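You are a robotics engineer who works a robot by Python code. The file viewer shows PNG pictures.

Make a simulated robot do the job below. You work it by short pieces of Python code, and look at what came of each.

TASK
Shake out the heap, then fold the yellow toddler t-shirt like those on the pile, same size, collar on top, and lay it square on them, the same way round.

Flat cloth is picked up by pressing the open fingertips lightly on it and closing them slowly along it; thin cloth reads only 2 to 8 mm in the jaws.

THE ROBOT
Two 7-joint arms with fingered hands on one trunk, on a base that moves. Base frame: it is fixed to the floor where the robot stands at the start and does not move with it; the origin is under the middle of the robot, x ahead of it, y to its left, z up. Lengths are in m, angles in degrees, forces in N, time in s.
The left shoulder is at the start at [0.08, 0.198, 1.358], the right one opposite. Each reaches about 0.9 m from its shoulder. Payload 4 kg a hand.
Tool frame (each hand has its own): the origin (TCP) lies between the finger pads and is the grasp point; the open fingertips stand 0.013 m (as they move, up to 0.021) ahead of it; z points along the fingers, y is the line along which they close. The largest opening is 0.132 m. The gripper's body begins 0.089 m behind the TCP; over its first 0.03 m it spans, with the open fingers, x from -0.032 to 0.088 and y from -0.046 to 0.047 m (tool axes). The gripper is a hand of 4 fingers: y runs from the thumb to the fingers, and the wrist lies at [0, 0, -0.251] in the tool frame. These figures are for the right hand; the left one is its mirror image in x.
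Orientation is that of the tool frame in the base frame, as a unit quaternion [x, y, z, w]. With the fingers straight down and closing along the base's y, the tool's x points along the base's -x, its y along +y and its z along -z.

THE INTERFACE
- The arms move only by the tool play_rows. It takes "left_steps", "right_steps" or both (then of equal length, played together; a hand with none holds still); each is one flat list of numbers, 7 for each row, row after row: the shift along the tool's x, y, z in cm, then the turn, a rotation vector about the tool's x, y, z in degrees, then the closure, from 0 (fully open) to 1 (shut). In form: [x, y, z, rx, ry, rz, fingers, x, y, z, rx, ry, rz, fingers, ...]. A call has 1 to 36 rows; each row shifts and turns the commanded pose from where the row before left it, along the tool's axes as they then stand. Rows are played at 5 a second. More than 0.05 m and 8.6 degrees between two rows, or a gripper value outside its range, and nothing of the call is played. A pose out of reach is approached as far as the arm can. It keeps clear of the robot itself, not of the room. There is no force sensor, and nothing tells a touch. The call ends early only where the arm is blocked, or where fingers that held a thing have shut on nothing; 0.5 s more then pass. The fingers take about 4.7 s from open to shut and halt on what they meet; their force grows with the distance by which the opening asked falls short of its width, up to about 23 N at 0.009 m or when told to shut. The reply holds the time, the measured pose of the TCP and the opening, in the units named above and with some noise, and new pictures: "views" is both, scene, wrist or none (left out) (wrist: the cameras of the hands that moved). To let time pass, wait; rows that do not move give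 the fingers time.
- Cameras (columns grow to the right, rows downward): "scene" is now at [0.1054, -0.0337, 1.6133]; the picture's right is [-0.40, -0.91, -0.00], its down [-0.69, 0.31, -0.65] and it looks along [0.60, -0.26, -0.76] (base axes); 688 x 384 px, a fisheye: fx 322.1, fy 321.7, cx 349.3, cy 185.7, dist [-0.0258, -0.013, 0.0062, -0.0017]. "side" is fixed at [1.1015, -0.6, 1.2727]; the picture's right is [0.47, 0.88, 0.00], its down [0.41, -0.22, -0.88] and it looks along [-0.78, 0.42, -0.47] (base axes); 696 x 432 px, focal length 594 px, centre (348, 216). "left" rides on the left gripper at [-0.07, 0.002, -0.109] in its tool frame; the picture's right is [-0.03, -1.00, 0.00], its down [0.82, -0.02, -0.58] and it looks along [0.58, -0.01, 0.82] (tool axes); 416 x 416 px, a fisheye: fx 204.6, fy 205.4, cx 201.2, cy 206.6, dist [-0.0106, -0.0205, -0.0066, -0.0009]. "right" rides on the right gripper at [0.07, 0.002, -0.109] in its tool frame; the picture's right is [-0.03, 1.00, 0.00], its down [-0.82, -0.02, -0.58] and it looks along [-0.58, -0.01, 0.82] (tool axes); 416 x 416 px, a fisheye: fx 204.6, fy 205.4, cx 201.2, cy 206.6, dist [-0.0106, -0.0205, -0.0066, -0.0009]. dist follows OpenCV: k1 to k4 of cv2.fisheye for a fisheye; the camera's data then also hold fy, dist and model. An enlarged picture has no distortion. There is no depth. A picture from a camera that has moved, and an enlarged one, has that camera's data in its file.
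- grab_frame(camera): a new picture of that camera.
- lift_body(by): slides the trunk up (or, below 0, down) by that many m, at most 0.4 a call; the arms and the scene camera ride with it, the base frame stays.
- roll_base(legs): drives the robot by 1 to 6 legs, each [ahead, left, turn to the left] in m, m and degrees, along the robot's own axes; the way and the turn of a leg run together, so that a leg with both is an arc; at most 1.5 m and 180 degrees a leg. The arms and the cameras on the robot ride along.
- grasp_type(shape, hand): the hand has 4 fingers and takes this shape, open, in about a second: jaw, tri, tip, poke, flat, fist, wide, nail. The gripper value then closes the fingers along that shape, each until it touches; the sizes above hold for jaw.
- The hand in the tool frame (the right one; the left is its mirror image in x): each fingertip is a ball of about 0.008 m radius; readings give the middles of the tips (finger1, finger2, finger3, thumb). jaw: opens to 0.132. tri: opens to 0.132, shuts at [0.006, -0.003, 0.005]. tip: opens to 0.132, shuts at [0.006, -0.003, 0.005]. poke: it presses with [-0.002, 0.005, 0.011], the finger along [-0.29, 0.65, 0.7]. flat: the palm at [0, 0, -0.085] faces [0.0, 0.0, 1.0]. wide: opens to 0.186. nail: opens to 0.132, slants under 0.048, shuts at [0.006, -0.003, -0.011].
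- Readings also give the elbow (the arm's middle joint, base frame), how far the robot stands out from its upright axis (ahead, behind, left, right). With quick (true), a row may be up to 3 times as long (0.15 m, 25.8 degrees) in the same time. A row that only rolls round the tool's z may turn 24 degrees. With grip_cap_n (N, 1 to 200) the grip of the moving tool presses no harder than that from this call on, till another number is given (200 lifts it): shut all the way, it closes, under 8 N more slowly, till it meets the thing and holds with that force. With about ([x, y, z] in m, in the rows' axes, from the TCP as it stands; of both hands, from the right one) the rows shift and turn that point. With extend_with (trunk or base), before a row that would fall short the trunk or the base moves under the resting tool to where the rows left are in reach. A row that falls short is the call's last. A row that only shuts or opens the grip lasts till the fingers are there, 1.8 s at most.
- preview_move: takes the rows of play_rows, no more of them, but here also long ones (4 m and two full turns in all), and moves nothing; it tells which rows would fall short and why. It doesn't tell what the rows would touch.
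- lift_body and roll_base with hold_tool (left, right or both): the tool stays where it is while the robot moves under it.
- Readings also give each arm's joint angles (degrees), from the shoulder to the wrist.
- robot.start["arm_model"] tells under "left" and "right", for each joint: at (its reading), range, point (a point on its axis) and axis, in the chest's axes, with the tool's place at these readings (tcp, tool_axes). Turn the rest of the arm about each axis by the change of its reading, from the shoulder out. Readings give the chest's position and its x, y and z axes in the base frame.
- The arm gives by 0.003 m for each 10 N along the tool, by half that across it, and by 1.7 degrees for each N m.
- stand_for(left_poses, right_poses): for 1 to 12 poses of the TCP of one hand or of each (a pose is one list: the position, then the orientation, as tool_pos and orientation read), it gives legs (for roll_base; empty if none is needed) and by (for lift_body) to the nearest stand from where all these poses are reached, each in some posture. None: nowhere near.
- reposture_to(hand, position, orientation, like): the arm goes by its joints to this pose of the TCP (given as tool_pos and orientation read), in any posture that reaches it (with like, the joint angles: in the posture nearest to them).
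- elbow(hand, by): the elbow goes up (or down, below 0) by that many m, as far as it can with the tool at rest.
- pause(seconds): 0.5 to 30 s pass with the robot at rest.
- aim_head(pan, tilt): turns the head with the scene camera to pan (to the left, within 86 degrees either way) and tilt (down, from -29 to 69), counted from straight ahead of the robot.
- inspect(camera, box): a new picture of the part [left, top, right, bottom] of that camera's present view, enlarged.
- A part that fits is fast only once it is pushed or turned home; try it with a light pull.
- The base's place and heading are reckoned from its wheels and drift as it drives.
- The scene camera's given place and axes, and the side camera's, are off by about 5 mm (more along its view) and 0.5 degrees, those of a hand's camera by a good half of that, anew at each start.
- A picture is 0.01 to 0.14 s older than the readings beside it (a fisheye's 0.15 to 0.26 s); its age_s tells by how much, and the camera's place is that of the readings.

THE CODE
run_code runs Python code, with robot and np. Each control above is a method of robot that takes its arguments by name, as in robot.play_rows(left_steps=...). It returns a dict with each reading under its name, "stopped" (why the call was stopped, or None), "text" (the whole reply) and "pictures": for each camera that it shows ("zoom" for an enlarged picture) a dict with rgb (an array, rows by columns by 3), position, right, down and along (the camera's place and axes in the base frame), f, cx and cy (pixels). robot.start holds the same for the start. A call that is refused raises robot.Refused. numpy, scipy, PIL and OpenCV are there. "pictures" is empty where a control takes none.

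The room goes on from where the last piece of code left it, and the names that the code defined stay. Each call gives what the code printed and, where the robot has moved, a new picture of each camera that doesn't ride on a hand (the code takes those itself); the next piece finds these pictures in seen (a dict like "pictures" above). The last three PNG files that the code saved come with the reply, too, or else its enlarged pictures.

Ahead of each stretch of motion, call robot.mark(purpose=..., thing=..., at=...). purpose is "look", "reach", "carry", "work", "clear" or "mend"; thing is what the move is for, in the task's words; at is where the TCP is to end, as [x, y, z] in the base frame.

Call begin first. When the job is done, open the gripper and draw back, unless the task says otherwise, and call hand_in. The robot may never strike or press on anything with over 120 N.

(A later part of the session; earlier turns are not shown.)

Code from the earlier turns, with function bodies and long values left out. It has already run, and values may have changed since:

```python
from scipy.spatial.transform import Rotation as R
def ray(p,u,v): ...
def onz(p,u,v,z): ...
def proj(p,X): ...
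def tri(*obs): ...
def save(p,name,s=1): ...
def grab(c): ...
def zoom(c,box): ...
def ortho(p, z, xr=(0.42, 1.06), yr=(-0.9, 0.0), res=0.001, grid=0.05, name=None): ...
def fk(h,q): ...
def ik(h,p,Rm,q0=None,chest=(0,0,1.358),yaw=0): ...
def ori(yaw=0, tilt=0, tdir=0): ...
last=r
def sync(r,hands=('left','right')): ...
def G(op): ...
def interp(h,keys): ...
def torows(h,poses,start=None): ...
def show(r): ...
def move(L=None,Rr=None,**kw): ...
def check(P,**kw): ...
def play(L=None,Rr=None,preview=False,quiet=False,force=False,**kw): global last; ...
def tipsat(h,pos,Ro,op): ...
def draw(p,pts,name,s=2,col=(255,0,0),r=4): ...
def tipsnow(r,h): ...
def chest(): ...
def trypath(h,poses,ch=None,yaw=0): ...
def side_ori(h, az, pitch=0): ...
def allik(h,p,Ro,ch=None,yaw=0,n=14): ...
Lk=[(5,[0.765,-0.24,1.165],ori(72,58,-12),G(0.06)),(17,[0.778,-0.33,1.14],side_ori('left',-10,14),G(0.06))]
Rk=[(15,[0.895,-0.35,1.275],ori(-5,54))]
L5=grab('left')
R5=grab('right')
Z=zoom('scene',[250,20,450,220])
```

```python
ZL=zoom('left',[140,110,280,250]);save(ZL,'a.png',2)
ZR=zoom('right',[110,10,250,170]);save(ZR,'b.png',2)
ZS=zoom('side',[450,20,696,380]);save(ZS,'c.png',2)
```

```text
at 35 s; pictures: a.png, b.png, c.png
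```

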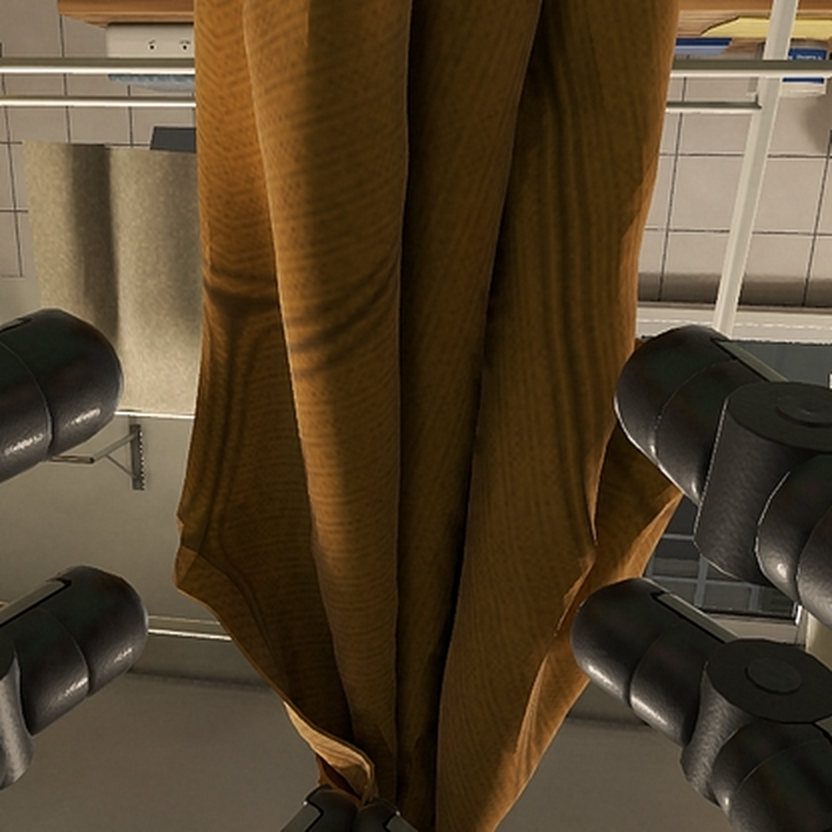

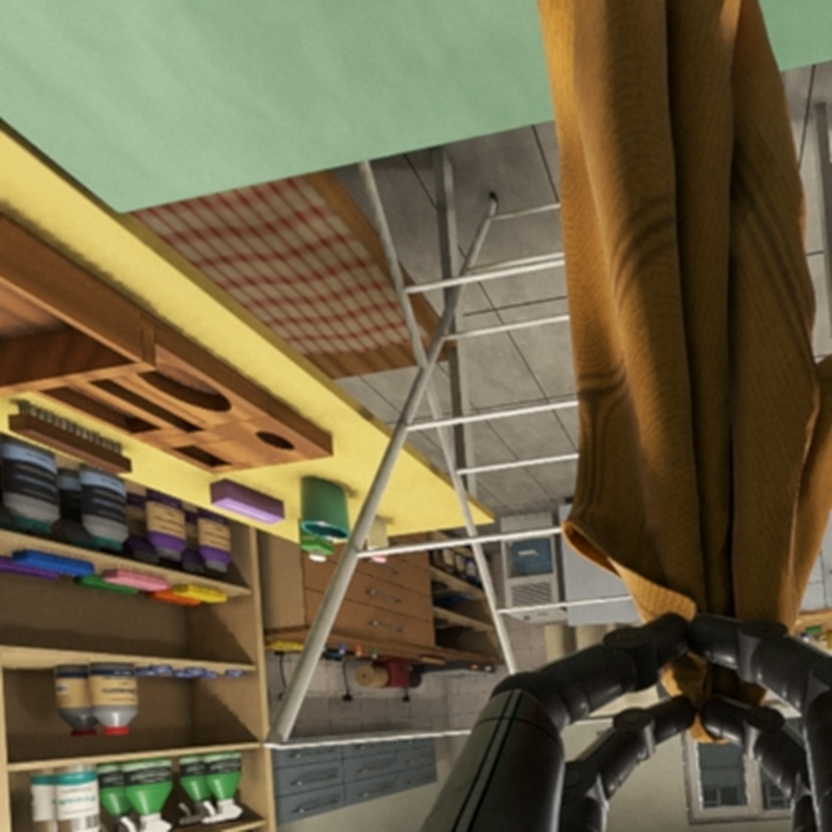

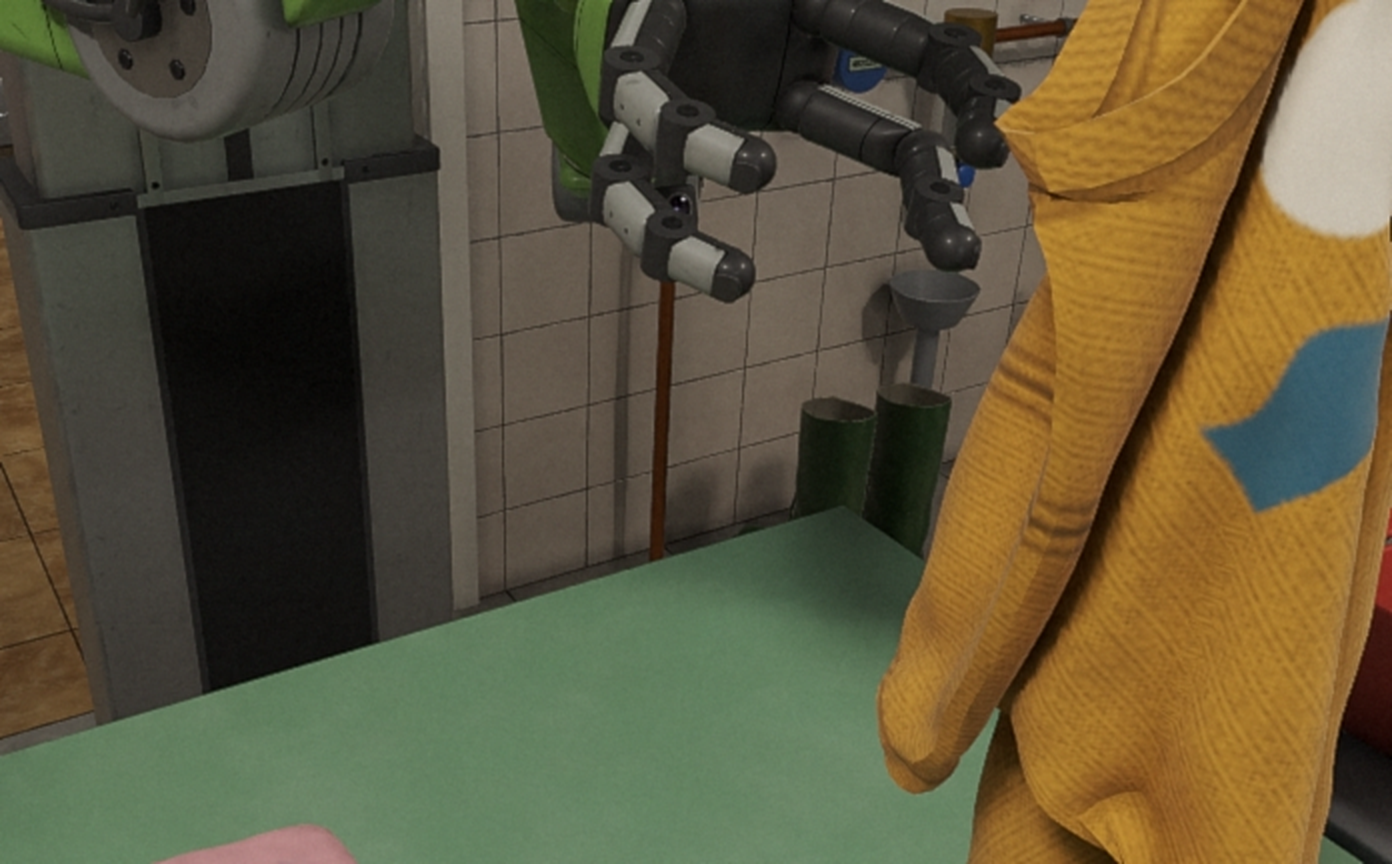

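```python
print('neck tip',tri((ZL,178/2,575/2),(ZR,567/2,530/2),(ZS,1000/2,125/2)))
print('neck seam',tri((ZL,192/2,545/2),(ZR,585/2,515/2)))
print('shoulder pt',tri((ZL,232/2,312/2),(ZR,598/2,385/2)))
print('armhole at silhouette',tri((ZL,203/2,285/2),(ZR,578/2,378/2)),tri((ZL,203/2,285/2),(ZS,1035/2,520/2)))
print('back fold',tri((ZL,300/2,355/2),(ZR,625/2,265/2),(ZS,1005/2,385/2)))
print(L5['position'],R5['position'])
```

```text
neck tip (array([ 0.9063, -0.4014,  1.2012]), [0.003212591950498079, 0.001961117272900834, 0.00322347593790973])
neck seam (array([ 0.9116, -0.3971,  1.1911]), [0.00041170601049300844, 0.00041170601049294665])
shoulder pt (array([ 0.9126, -0.3855,  1.1306]), [4.381147750851124e-06, 4.3811477508112594e-06])
armhole at silhouette (array([ 0.9139, -0.3941,  1.1247]), [0.000992299018665262, 0.0009922990186651704]) (array([ 0.9258, -0.3961,  1.1267]), [0.0010616146850010331, 0.0010616146850011099])
back fold (array([ 0.8759, -0.36  ,  1.1317]), [0.0024474856945024136, 0.0025501839890585327, 0.00299412435367909])
[ 0.6563 -0.3111  1.0981] [ 0.7651 -0.3427  1.2834]
at 35 s; pictures: none, as the robot has not moved
```

```python
robot.mark(purpose='work',thing='turn the hanging yellow t-shirt so its free shoulder faces the left hand',at=[0.895,-0.35,1.27])
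Rk=[(10,[0.895,-0.35,1.265],ori(-55,46,-15))]
w,q=trypath('right',interp('right',Rk));print(w,q[-1].round(0))
r=move(None,Rk)
robot.pause(seconds=1.0)
L5=grab('left');R5=grab('right');save(L5,'a.png',2);save(R5,'b.png',2)
```

```text
3.937912906749325e-06 [-35.  25.  52.  70.  89. 141. 101.]
t 37.7 stopped None
left [ 0.7771 -0.3311  1.1402] err [-0.9 -1.1  0.2] ang 0.2 open 0.0588 tip low z [1.1131 1.148  1.1481 1.1135] q [-36.2, -13.4, 1.9, 143.8, 130.8, 72.0, 91.6] elbow [0.333, -0.142, 1.023]
right [ 0.8938 -0.3499  1.2651] err [-1.2  0.1  0.1] ang 0.2 open 0.0061 tip low z [1.2476 1.2692 1.2601 1.2407] q [-35.8, 24.5, 52.3, 70.9, 88.2, 141.9, 100.8] elbow [0.559, -0.418, 1.201]
chest [0.2856, -0.3604, 1.3576]
at 39 s; pictures: scene, side, a.png, b.png
```

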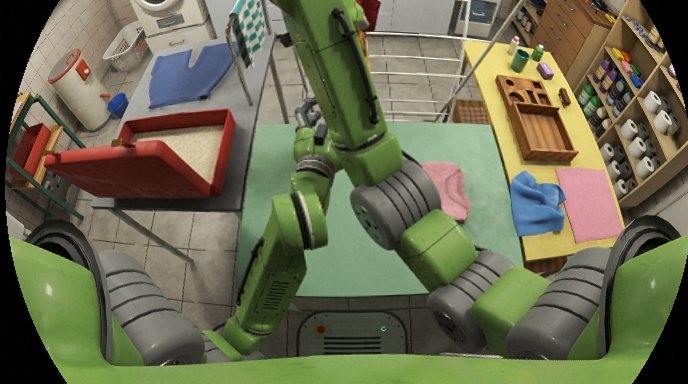

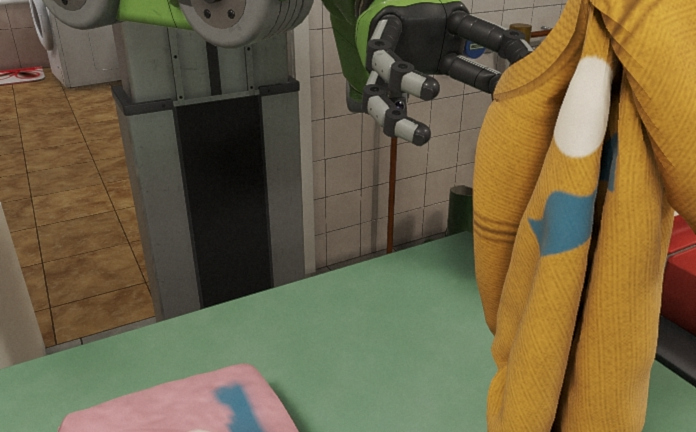

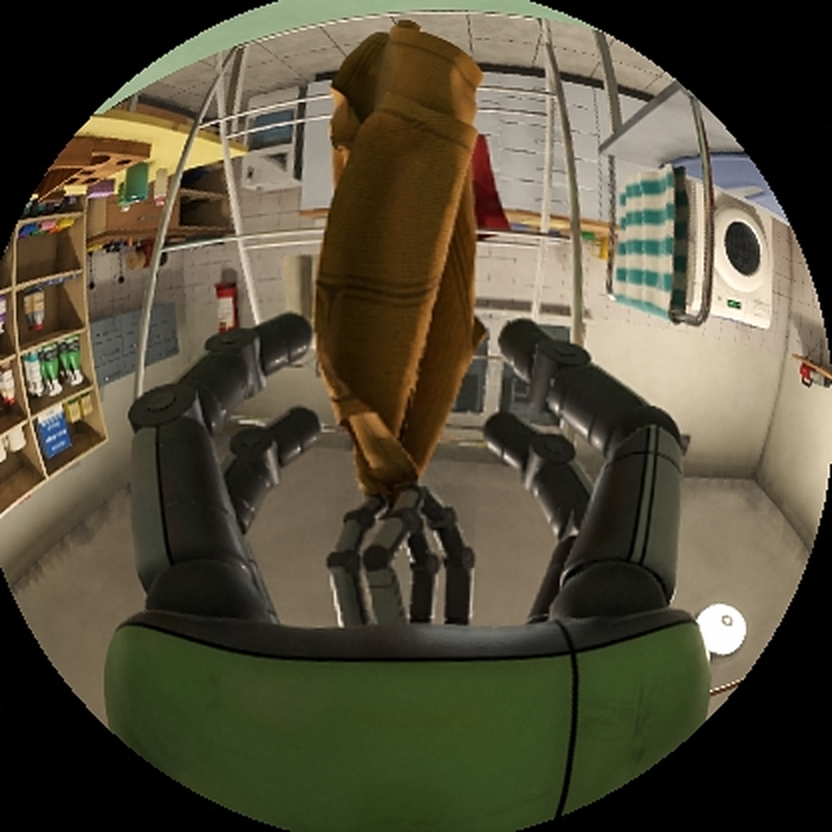

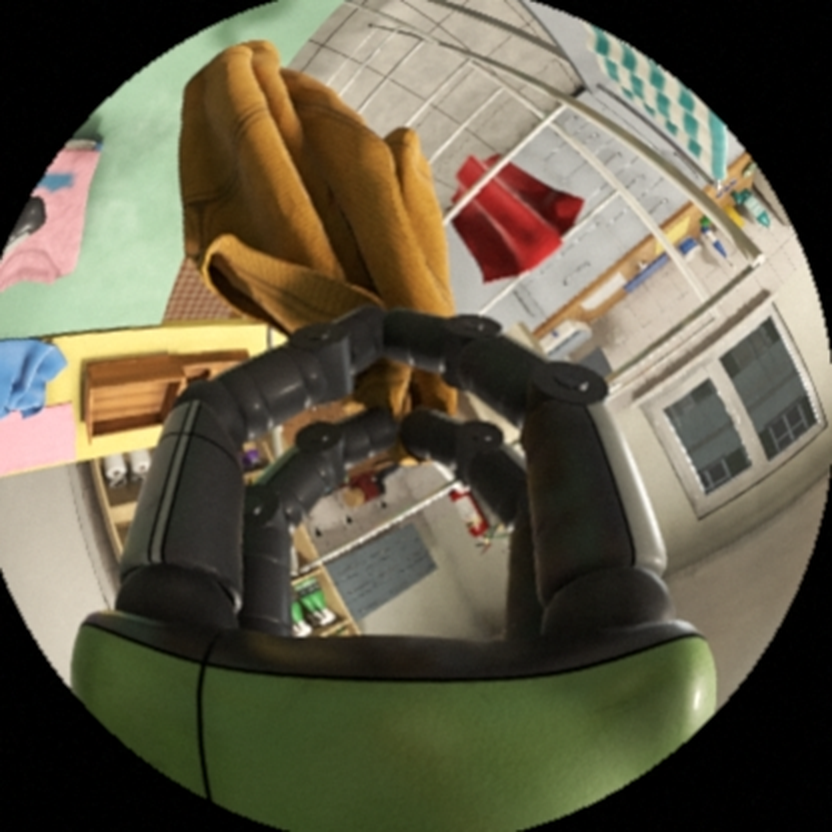

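```python
Rk=[(8,[0.893,-0.345,1.265],ori(-95,46,-20))]
w,q=trypath('right',interp('right',Rk));print(w,q[-1].round(0))
r=move(None,Rk)
robot.pause(seconds=1.0)
L5=grab('left');R5=grab('right')
ZL=zoom('left',[140,110,280,250]);save(ZL,'a.png',2)
save(R5,'b.png',2)
ZS=zoom('side',[450,20,696,380]);save(ZS,'c.png',2)
```

```text
4.843990760281782e-06 [-37.  30.  44.  73.  80. 147. 135.]
t 41.1 stopped None
left [ 0.7771 -0.3309  1.1402] err [-0.9 -0.9  0.2] ang 0.2 open 0.0588 tip low z [1.1131 1.148  1.1481 1.1135] q [-36.2, -13.4, 1.9, 143.8, 130.8, 72.0, 91.6] elbow [0.333, -0.142, 1.023]
right [ 0.892  -0.3436  1.2654] err [-1.   1.4  0.4] ang 0.5 open 0.0061 tip low z [1.255  1.263  1.252  1.2462] q [-37.7, 30.4, 43.4, 74.0, 79.7, 146.8, 135.0] elbow [0.566, -0.402, 1.201]
chest [0.2856, -0.3603, 1.3576]
at 43 s; pictures: scene, side, a.png, b.png, c.png
```

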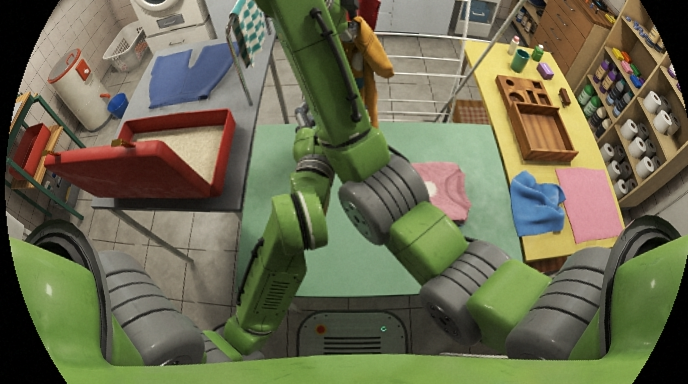

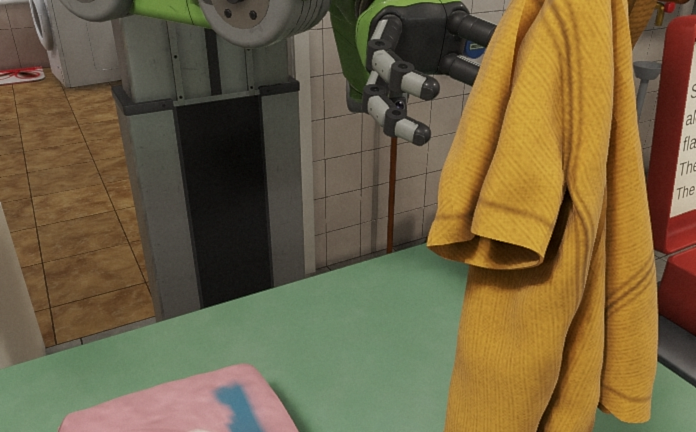

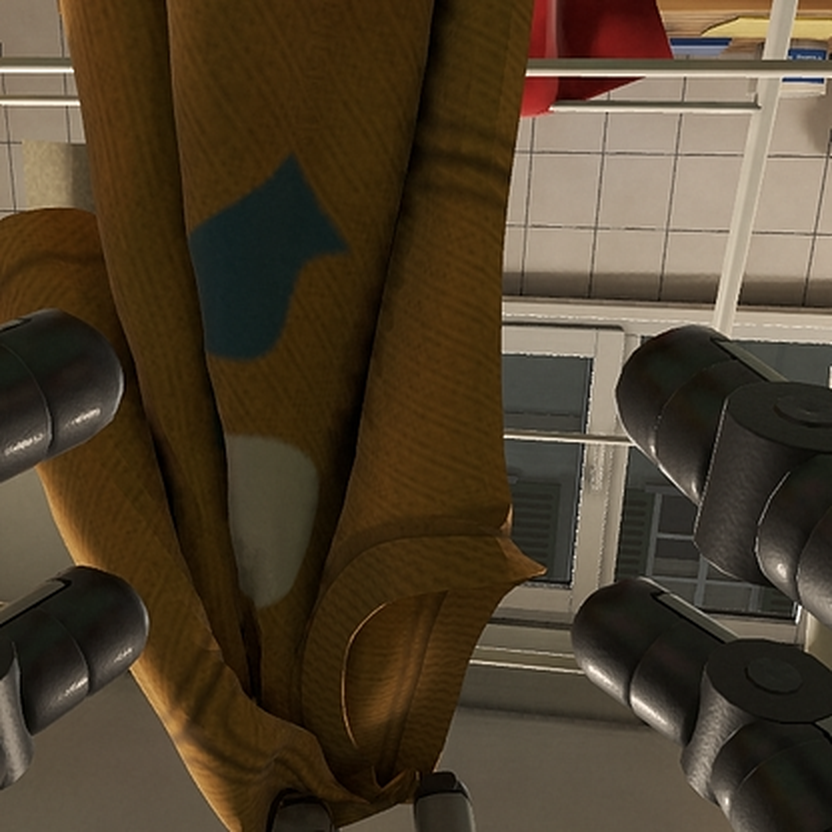

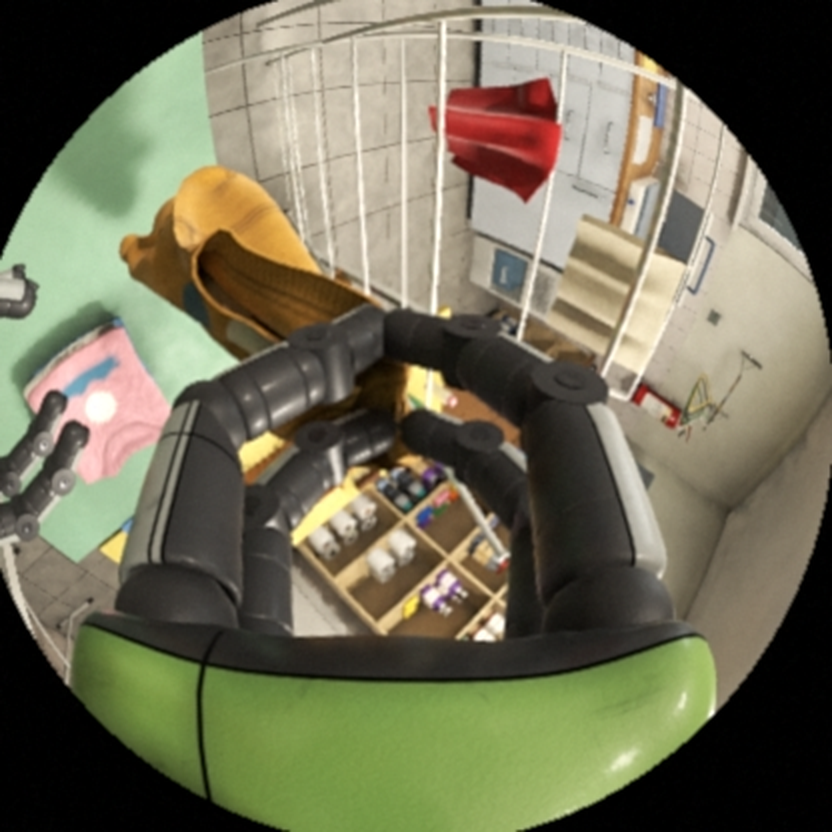

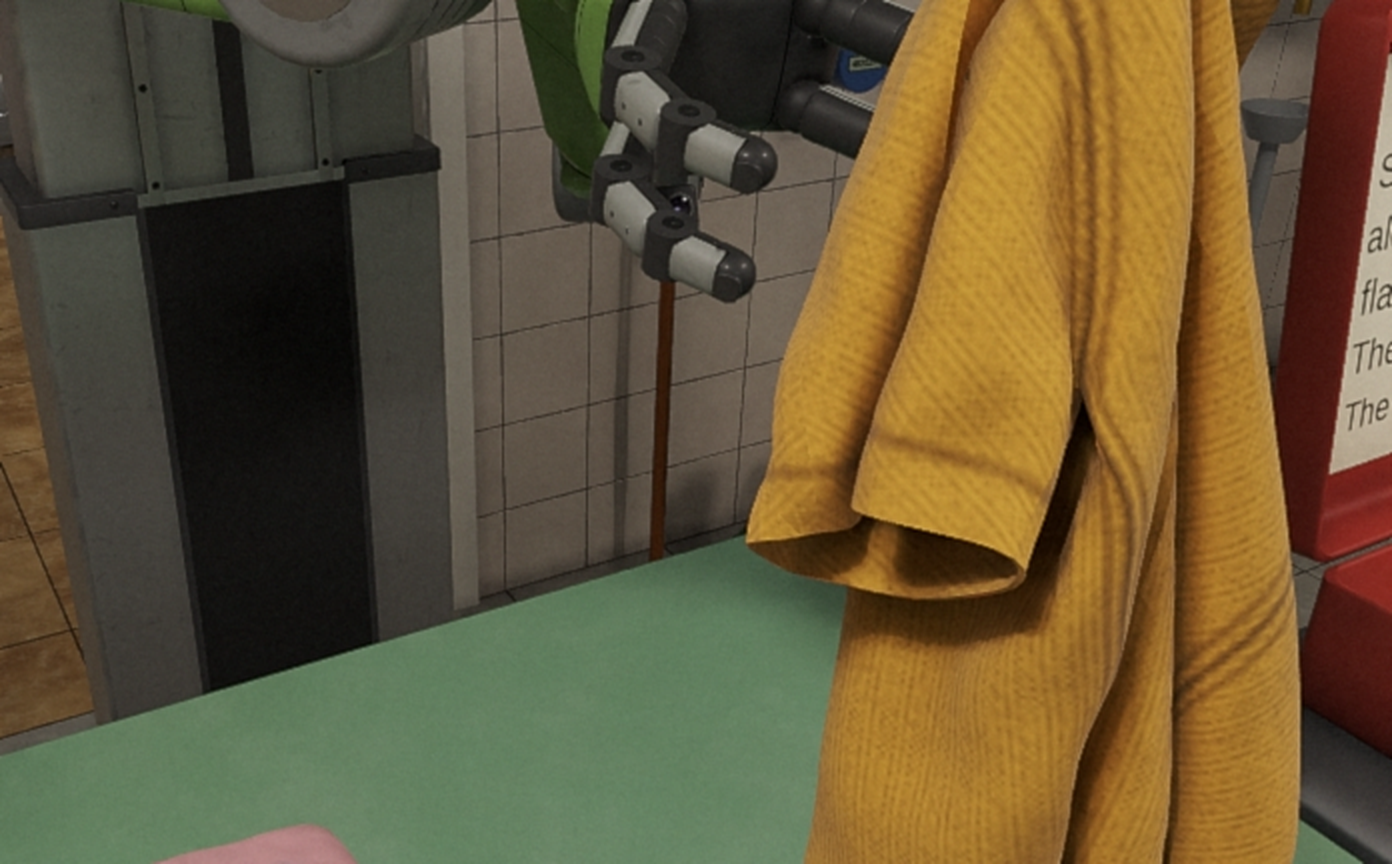

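```python
ZR=zoom('right',[55,70,175,190]);save(ZR,'a.png',2)
ZL2=zoom('left',[170,10,290,150]);save(ZL2,'b.png',2)
print(R5['position'])
o,d=ray(ZL,545/2,572/2)
o2,d2=ray(ZL,505/2,180/2)
draw(ZR,[o+d*t for t in np.arange(0.2,0.32,0.01)]+[o2+d2*t for t in np.arange(0.18,0.30,0.01)],'c.png')
print([o+d*t for t in (0.2,0.25,0.3)],[o2+d2*t for t in (0.18,0.23,0.28)])
```

```text
[ 0.8305 -0.2506  1.3287]
[array([ 0.8443, -0.3065,  1.1665]), array([ 0.8913, -0.3054,  1.1836]), array([ 0.9383, -0.3043,  1.2007])] [array([ 0.8362, -0.3184,  1.0988]), array([ 0.8862, -0.3204,  1.099 ]), array([ 0.9362, -0.3225,  1.0992])]
at 43 s; pictures: a.png, b.png, c.png
```

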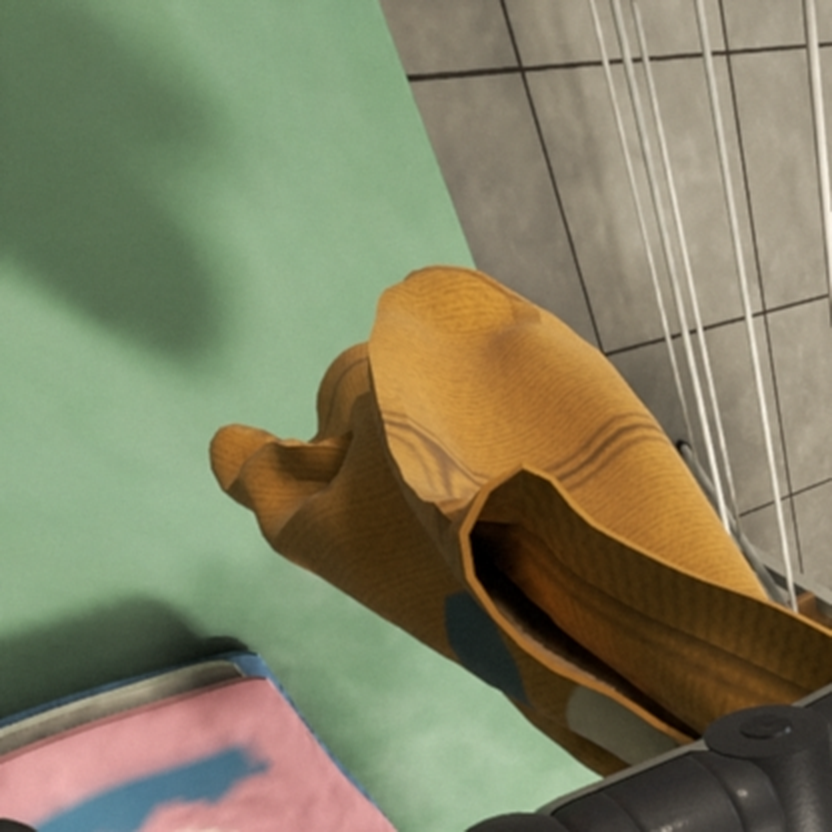

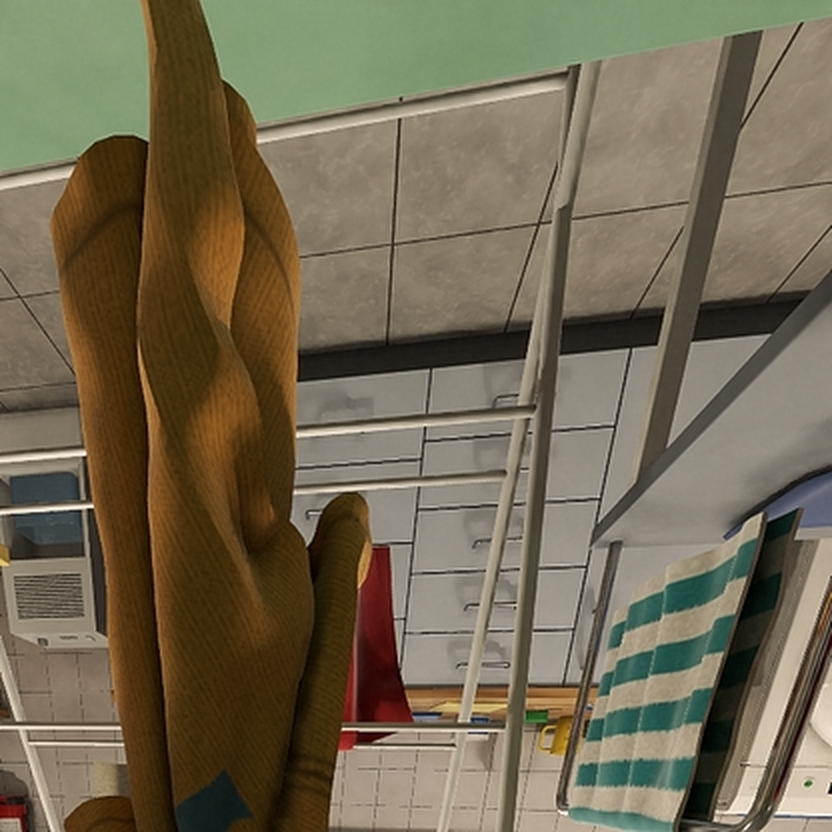

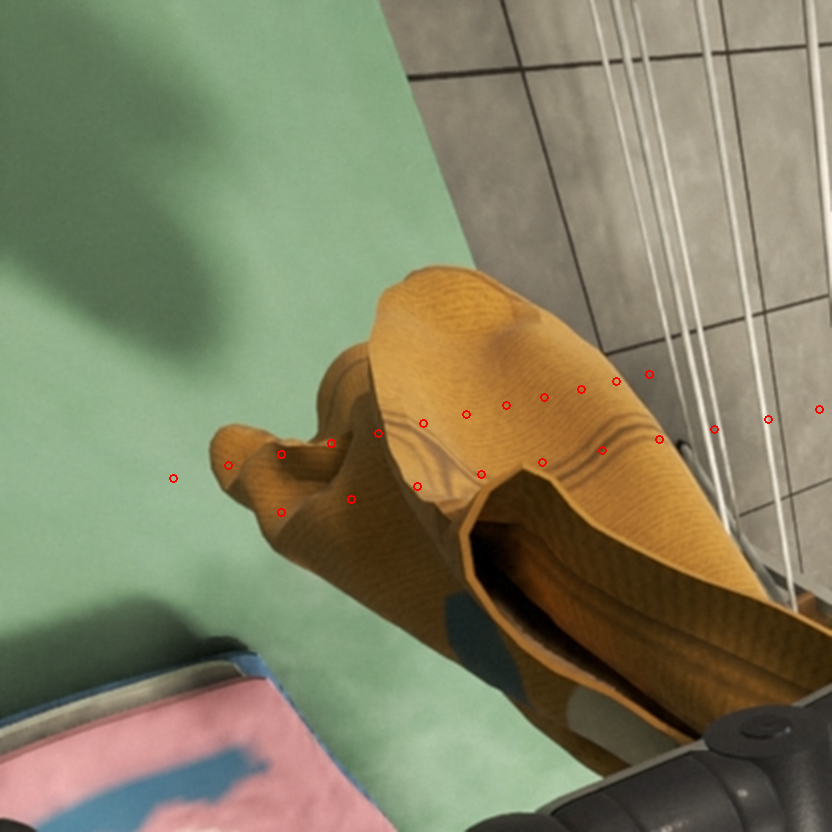

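```python
robot.mark(purpose='reach',thing='free shoulder of the yellow t-shirt',at=[0.894,-0.32,1.108])
Lk=[(8,[0.84,-0.296,1.118],side_ori('left',-24,10),G(0.032))]
w,q=trypath('left',interp('left',Lk));print(w,q[-1].round(0))
r=move(Lk,None)
ZL=zoom('left',[130,110,280,260])
tp=tipsat('left',[0.894,-0.32,1.108],side_ori('left',-24,10),0.032)
draw(ZL,tp,'a.png')
ZR=zoom('right',[45,60,175,190]);draw(ZR,np.r_[tp,tipsnow(last,'left')],'b.png')
```

```text
3.920208534435613 [-18.  -3. -12. 142. 164.  57.  74.]
left max step 0.93 1.82
left hand would fall short: row 6, 7, 8 (row 6: joint 4, 5 at its end (1 is at the shoulder); short by 0.011 m and 2.0 degrees; another posture of the arm reaches the last pose; with extend_with the robot looks for a place from which the rows are in reach)
left fingertips at the last pose, as now bent (base frame): [[0.827, -0.332, 1.099], [0.832, -0.336, 1.135], [0.862, -0.267, 1.135], [0.857, -0.264, 1.099]]
Traceback (most recent call last):
  File "code32", line 5, in <module>
    r=move(Lk,None)
  File "code12", line 51, in move
    return play(interp('left',L) if L else None,interp('right',Rr) if Rr else None,**kw)
  File "code13", line 19, in play
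    if not preview: raise RuntimeError('not played')
                    ^^^^^^^^^^^^^^^^^^^^^^^^^^^^^^^^
RuntimeError: not played
at 43 s; pictures: scene, side
```

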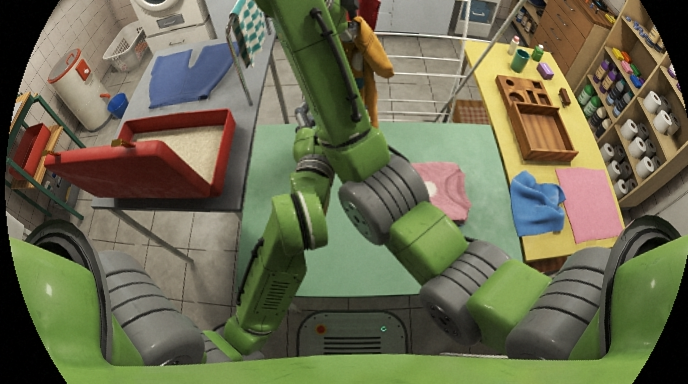

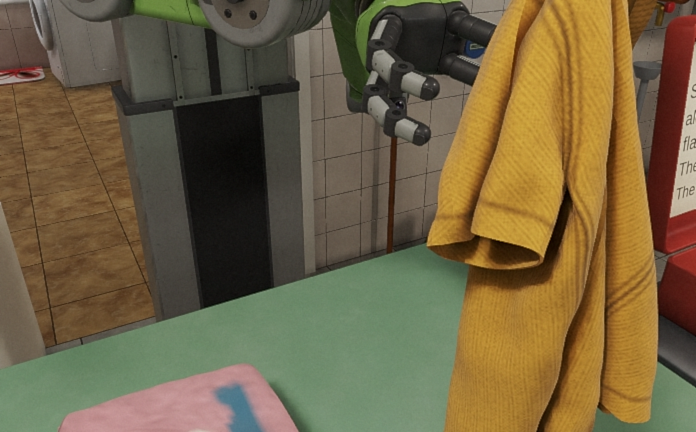

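```python
for dy in (0,-0.04,-0.08):
  for az in (-12,-18,-24):
    out=[]
    for pitch in (10,20,30):
        Ro=side_ori('left',az,pitch);res=[]
        for back in (0.05,0):
            p=np.array([0.894,-0.32+dy,1.108])-Ro.apply([0,0,back])
            q,e=ik('left',p,Ro.as_matrix(),last['left_joint angles'],chest=chest());res.append((int(q[4]),round(e,1)))
        out.append((pitch,res))
    print(dy,az,out)
```

```text
0 -12 [(10, [(152, np.float64(0.0)), (154, np.float64(0.0))]), (20, [(148, np.float64(0.0)), (151, np.float64(0.0))]), (30, [(141, np.float64(0.0)), (145, np.float64(0.0))])]
0 -18 [(10, [(163, np.float64(1.0)), (163, np.float64(1.1))]), (20, [(161, np.float64(0.0)), (163, np.float64(0.0))]), (30, [(151, np.float64(0.0)), (154, np.float64(0.0))])]
0 -24 [(10, [(163, np.float64(3.9)), (163, np.float64(3.8))]), (20, [(163, np.float64(1.9)), (163, np.float64(2.2))]), (30, [(160, np.float64(0.0)), (163, np.float64(0.0))])]
-0.04 -12 [(10, [(141, np.float64(0.0)), (144, np.float64(0.0))]), (20, [(140, np.float64(0.0)), (144, np.float64(0.0))]), (30, [(135, np.float64(0.0)), (140, np.float64(0.0))])]
-0.04 -18 [(10, [(158, np.float64(0.0)), (160, np.float64(0.0))]), (20, [(153, np.float64(0.0)), (156, np.float64(0.0))]), (30, [(145, np.float64(0.0)), (149, np.float64(0.0))])]
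-0.04 -24 [(10, [(163, np.float64(2.1)), (163, np.float64(2.1))]), (20, [(163, np.float64(0.3)), (163, np.float64(0.7))]), (30, [(154, np.float64(0.0)), (158, np.float64(0.0))])]
-0.08 -12 [(10, [(132, np.float64(0.0)), (136, np.float64(0.0))]), (20, [(133, np.float64(0.0)), (138, np.float64(0.0))]), (30, [(130, np.float64(0.0)), (135, np.float64(0.0))])]
-0.08 -18 [(10, [(148, np.float64(0.0)), (151, np.float64(0.0))]), (20, [(146, np.float64(0.0)), (149, np.float64(0.0))]), (30, [(139, np.float64(0.0)), (144, np.float64(0.0))])]
-0.08 -24 [(10, [(163, np.float64(0.3)), (163, np.float64(0.5))]), (20, [(158, np.float64(0.0)), (160, np.float64(0.0))]), (30, [(149, np.float64(0.0)), (153, np.float64(0.0))])]
at 43 s; pictures: none, as the robot has not moved
```

```python
RoA=side_ori('left',-19,26);pA=np.array([0.894,-0.320,1.108])
Lk=[(8,pA-RoA.apply([0,0,0.055]),RoA,G(0.032))]
r=move(Lk,None)
ZL=zoom('left',[130,110,280,260])
tp=tipsat('left',pA,RoA,0.032)
draw(ZL,tp,'a.png')
ZR=zoom('right',[45,60,175,190]);draw(ZR,np.r_[tp,tipsnow(last,'left')],'b.png')
```

```text
t 45.1 stopped None
left [ 0.8464 -0.3048  1.132 ] err [-0.8595 -0.894  -0.1104] ang 0.2 open 0.0315 tip low z [1.1055 1.1384 1.1384 1.1061] q [-14.6, -1.0, 7.7, 133.5, 157.2, 90.6, 60.2] elbow [0.4139, -0.177, 1.031]
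right [ 0.8922 -0.3445  1.2655] err [-0.8  0.5  0.5] ang 0.4 open 0.0061 tip low z [1.255  1.2632 1.2522 1.2462] q [-37.7, 30.0, 43.2, 74.4, 79.9, 146.5, 135.1] elbow [0.565, -0.403, 1.202]
chest [0.286, -0.3603, 1.3613]
at 45 s; pictures: scene, side, a.png, b.png
```

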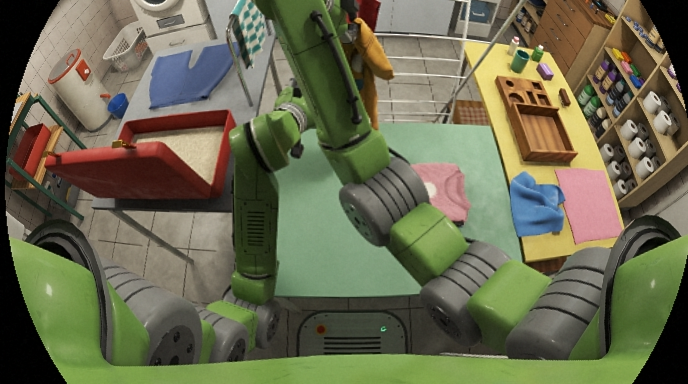

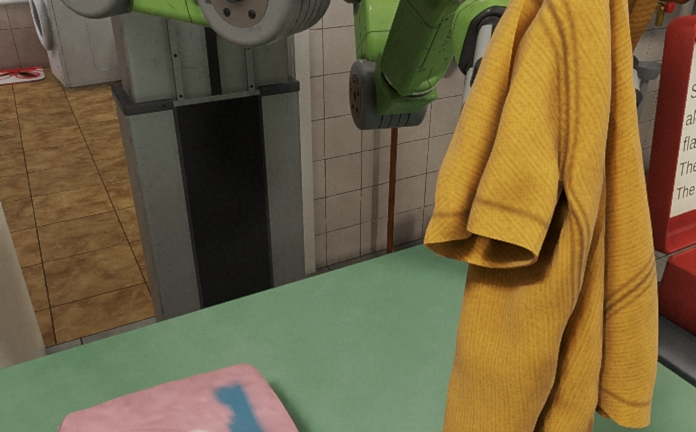

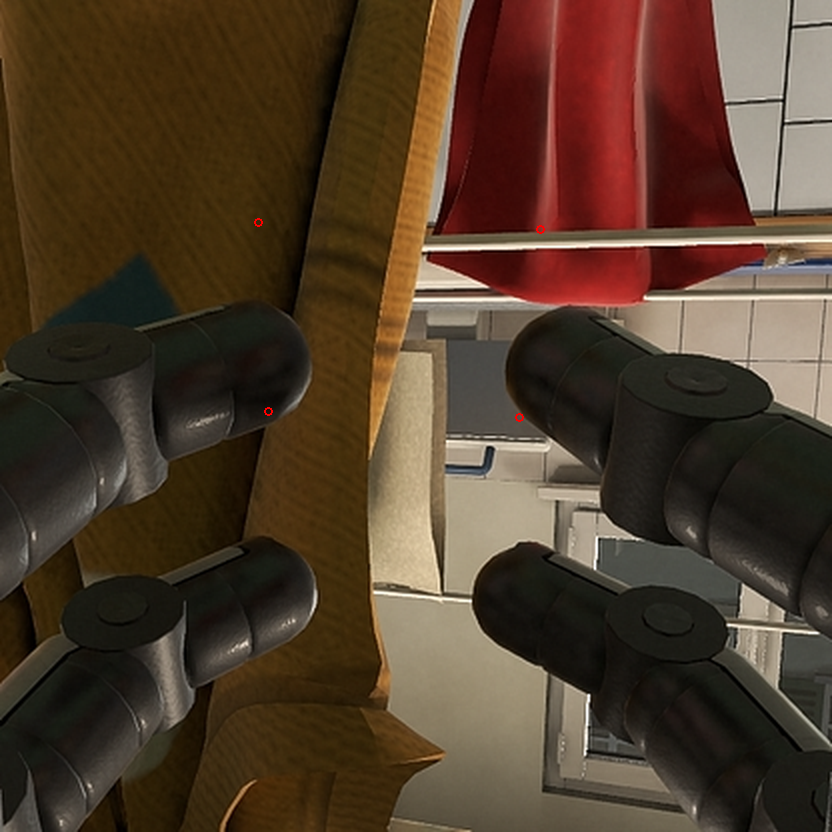

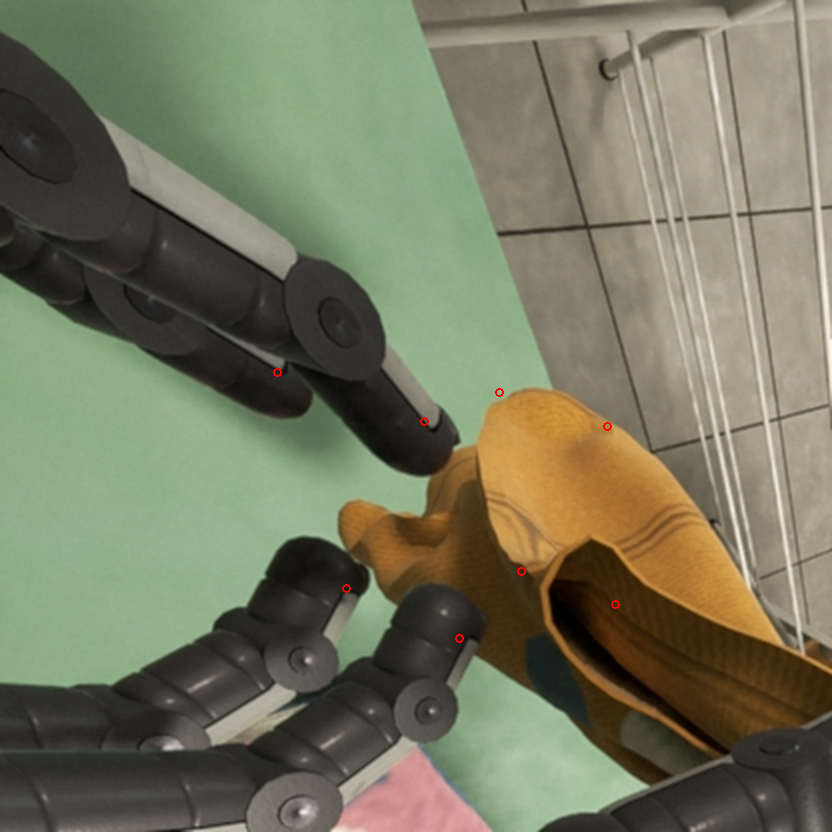

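```python
pA2=pA+np.array([0.006,-0.004,0.0])
r=move([(5,pA2,RoA,G(0.032))],None,quiet=True)
ZL=zoom('left',[130,110,280,260]);save(ZL,'a.png',2)
ZR=zoom('right',[45,60,175,190]);save(ZR,'b.png',2)
```

```text
at 47 s; pictures: scene, side, a.png, b.png
```

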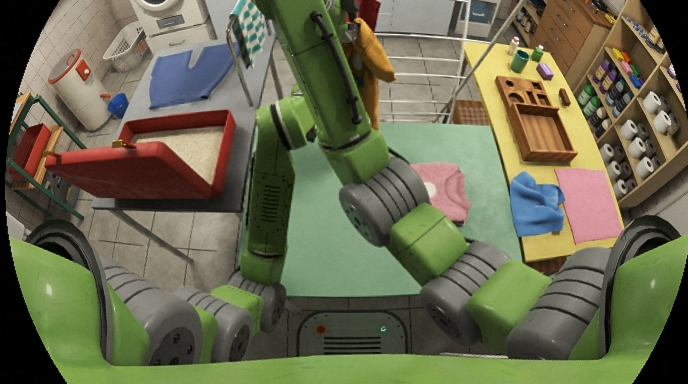

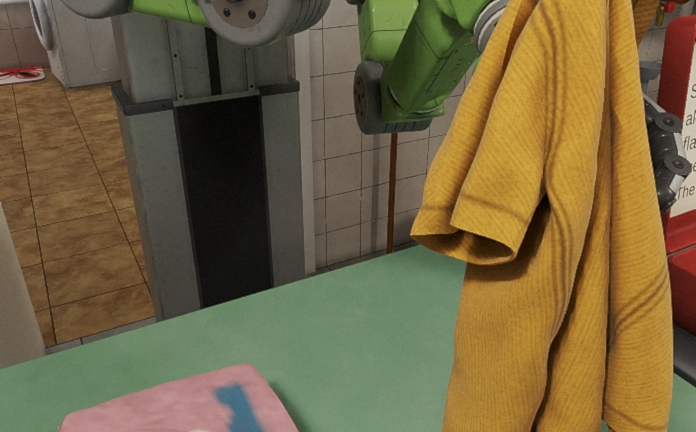

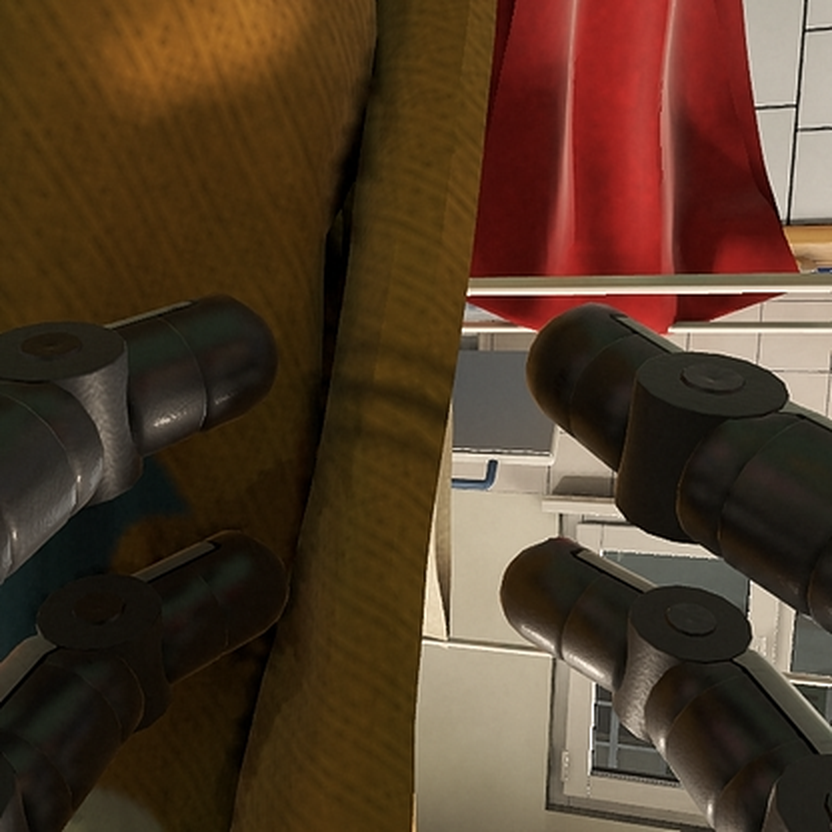

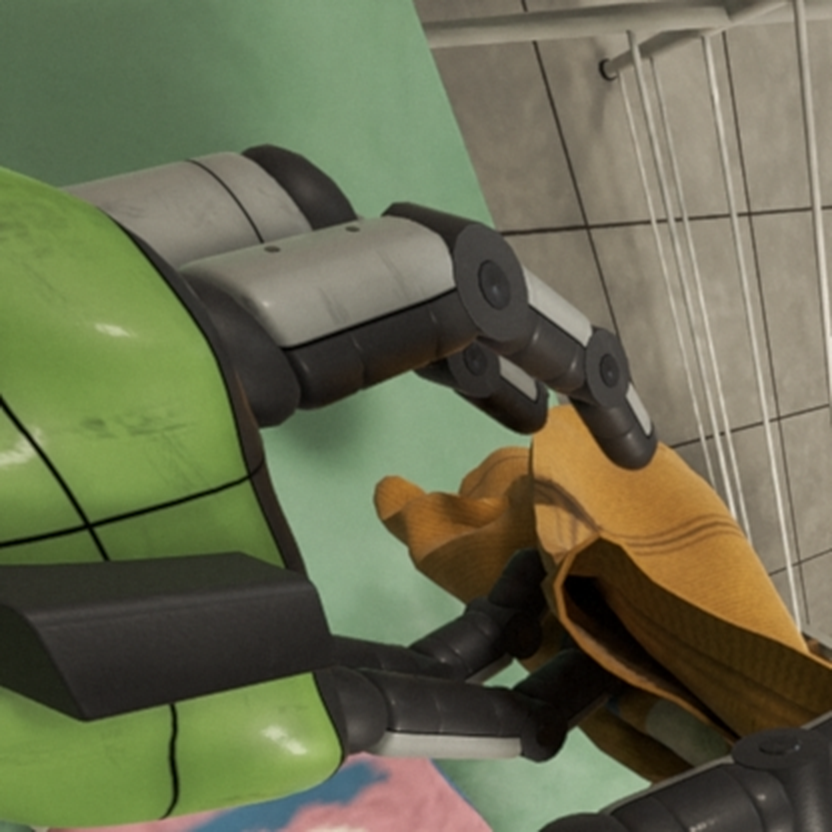

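```python
robot.mark(purpose='work',thing='pinch the free shoulder of the yellow t-shirt',at=list(pA2+[0.006,0,0]))
r=move([(3,pA2+[0.007,-0.001,0],RoA,G(0.018)),(7,None,None,1.0),(9,None,None,1.0)],None)
print(r['left_fingertips'])
ZL=zoom('left',[130,110,280,260]);save(ZL,'a.png',2)
ZR=zoom('right',[45,60,175,190]);save(ZR,'b.png',2)
```

```text
t 49.6 stopped None
left [ 0.9064 -0.3257  1.1075] err [-0.6 -0.7 -0.5] ang 0.3 open 0.0097 tip low z [1.0819 1.1155 1.1137 1.0826] q [-15.5, 7.0, 4.6, 121.0, 160.1, 81.0, 64.1] elbow [0.449, -0.188, 1.038]
right [ 0.8925 -0.3446  1.2654] err [-0.5  0.4  0.4] ang 0.4 open 0.0061 tip low z [1.2549 1.2631 1.2521 1.2461] q [-37.7, 30.0, 43.2, 74.4, 79.9, 146.5, 135.1] elbow [0.565, -0.403, 1.202]
chest [0.2863, -0.3604, 1.3613]
[[-0.0187, 0.0065, 0.0018], [0.0186, 0.0071, 0.0016], [0.0174, -0.0071, 0.0034], [-0.0177, -0.009, 0.0023]]
at 50 s; pictures: scene, side, a.png, b.png
```

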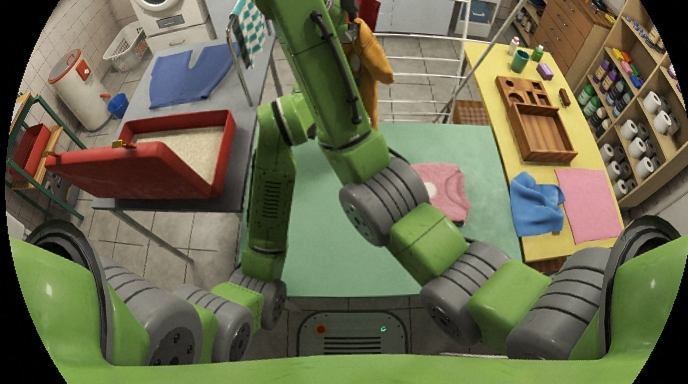

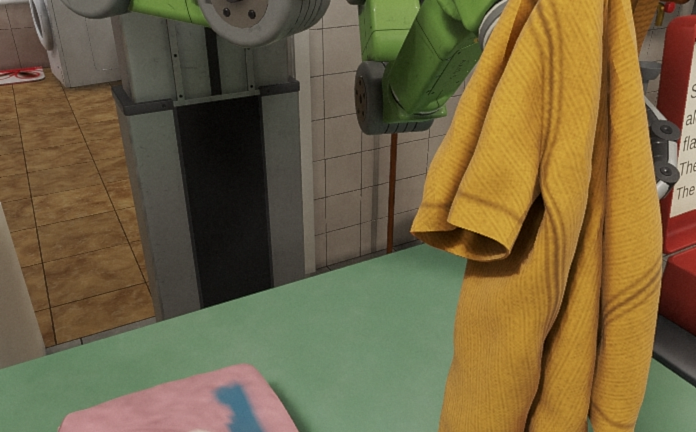

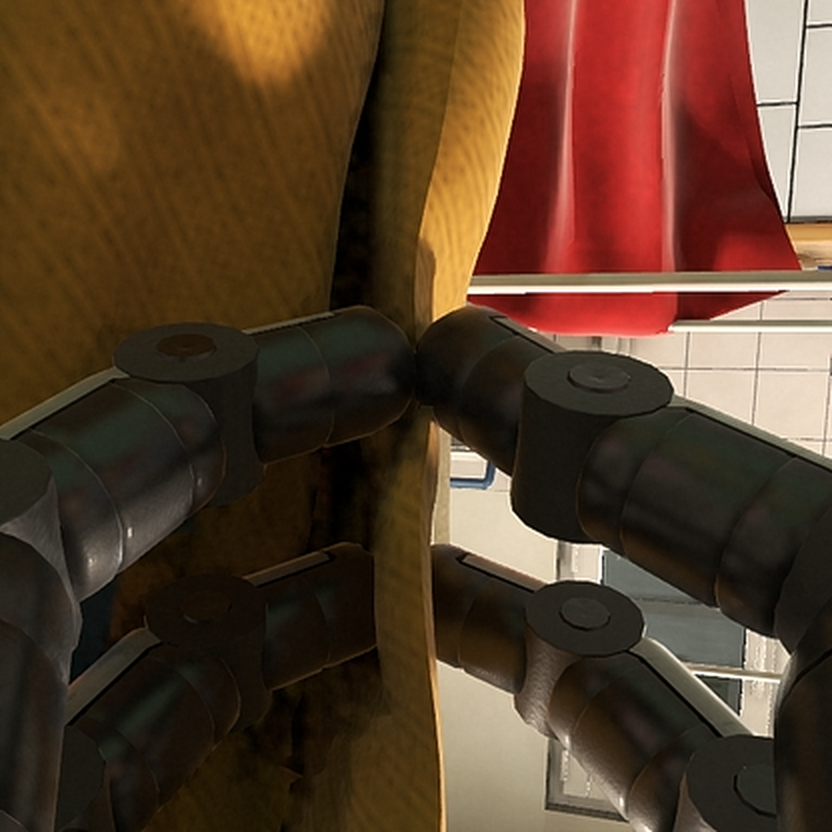

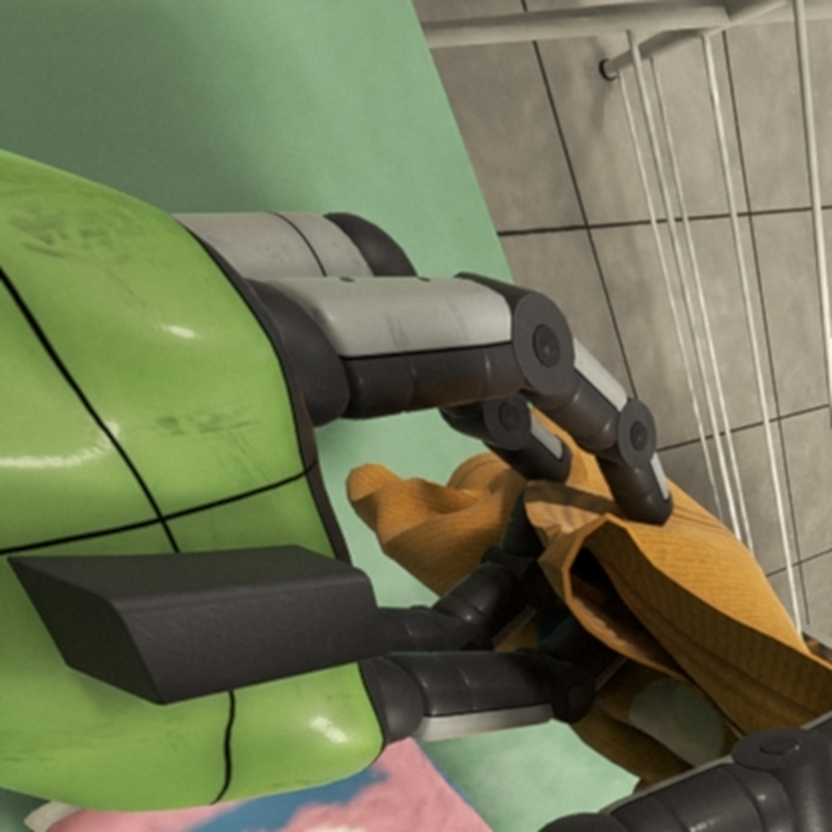

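```python
robot.mark(purpose='work',thing='spread the yellow t-shirt by its shoulders',at=[0.83,-0.195,1.24])
Lk=[(6,[0.885,-0.275,1.135],R.from_euler('z',4,degrees=True)*RoA*R.from_euler('z',-25,degrees=True)),(16,[0.83,-0.195,1.24],ori(90,55,-8))]
Rk=[(6,[0.875,-0.37,1.255],ori(-92,48,-3)),(16,[0.83,-0.36,1.24],ori(-90,50,6))]
for h,k in(('left',Lk),('right',Rk)):
    w,q=trypath(h,interp(h,k));print(h,w,q[-1].round(0))
PL=interp('left',Lk);PR=interp('right',Rk)
print([round(float(np.linalg.norm(a[0]+a[1].apply([.018,0,0])-b[0]-b[1].apply([-.018,0,0]))),3) for a,b in zip(PL,PR)])
print([np.round(a[1].apply([1,0,0]),1) for a in PL[::3]])
move(Lk,Rk,preview=True)
```

```text
left 2.7404152764622005e-05 [ -1.  -1.  46. 119. 132. 140. -48.]
right 6.043768440501187e-06 [-33.  10.  44. 106. 100. 146. 137.]
[0.15, 0.151, 0.153, 0.155, 0.158, 0.16, 0.158, 0.156, 0.154, 0.153, 0.153, 0.154, 0.155, 0.157, 0.161, 0.165]
[array([ 0.4, -0.1,  0.9]), array([0.5, 0.2, 0.9]), array([0.5, 0.1, 0.9]), array([ 0.4, -0.4,  0.8]), array([ 0.2, -0.8,  0.5]), array([-0.1, -1. ,  0.1])]
left max step 1.73 10.38
right max step 0.68 2.13
every row is in reach
left fingertips at the last pose, as now bent (base frame): [[0.829, -0.179, 1.232], [0.826, -0.215, 1.235], [0.835, -0.214, 1.246], [0.838, -0.179, 1.244]]
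right fingertips at the last pose, as now bent (base frame): [[0.83, -0.341, 1.243], [0.837, -0.377, 1.242], [0.828, -0.377, 1.23], [0.827, -0.34, 1.234]]
at 50 s; pictures: scene, side
```

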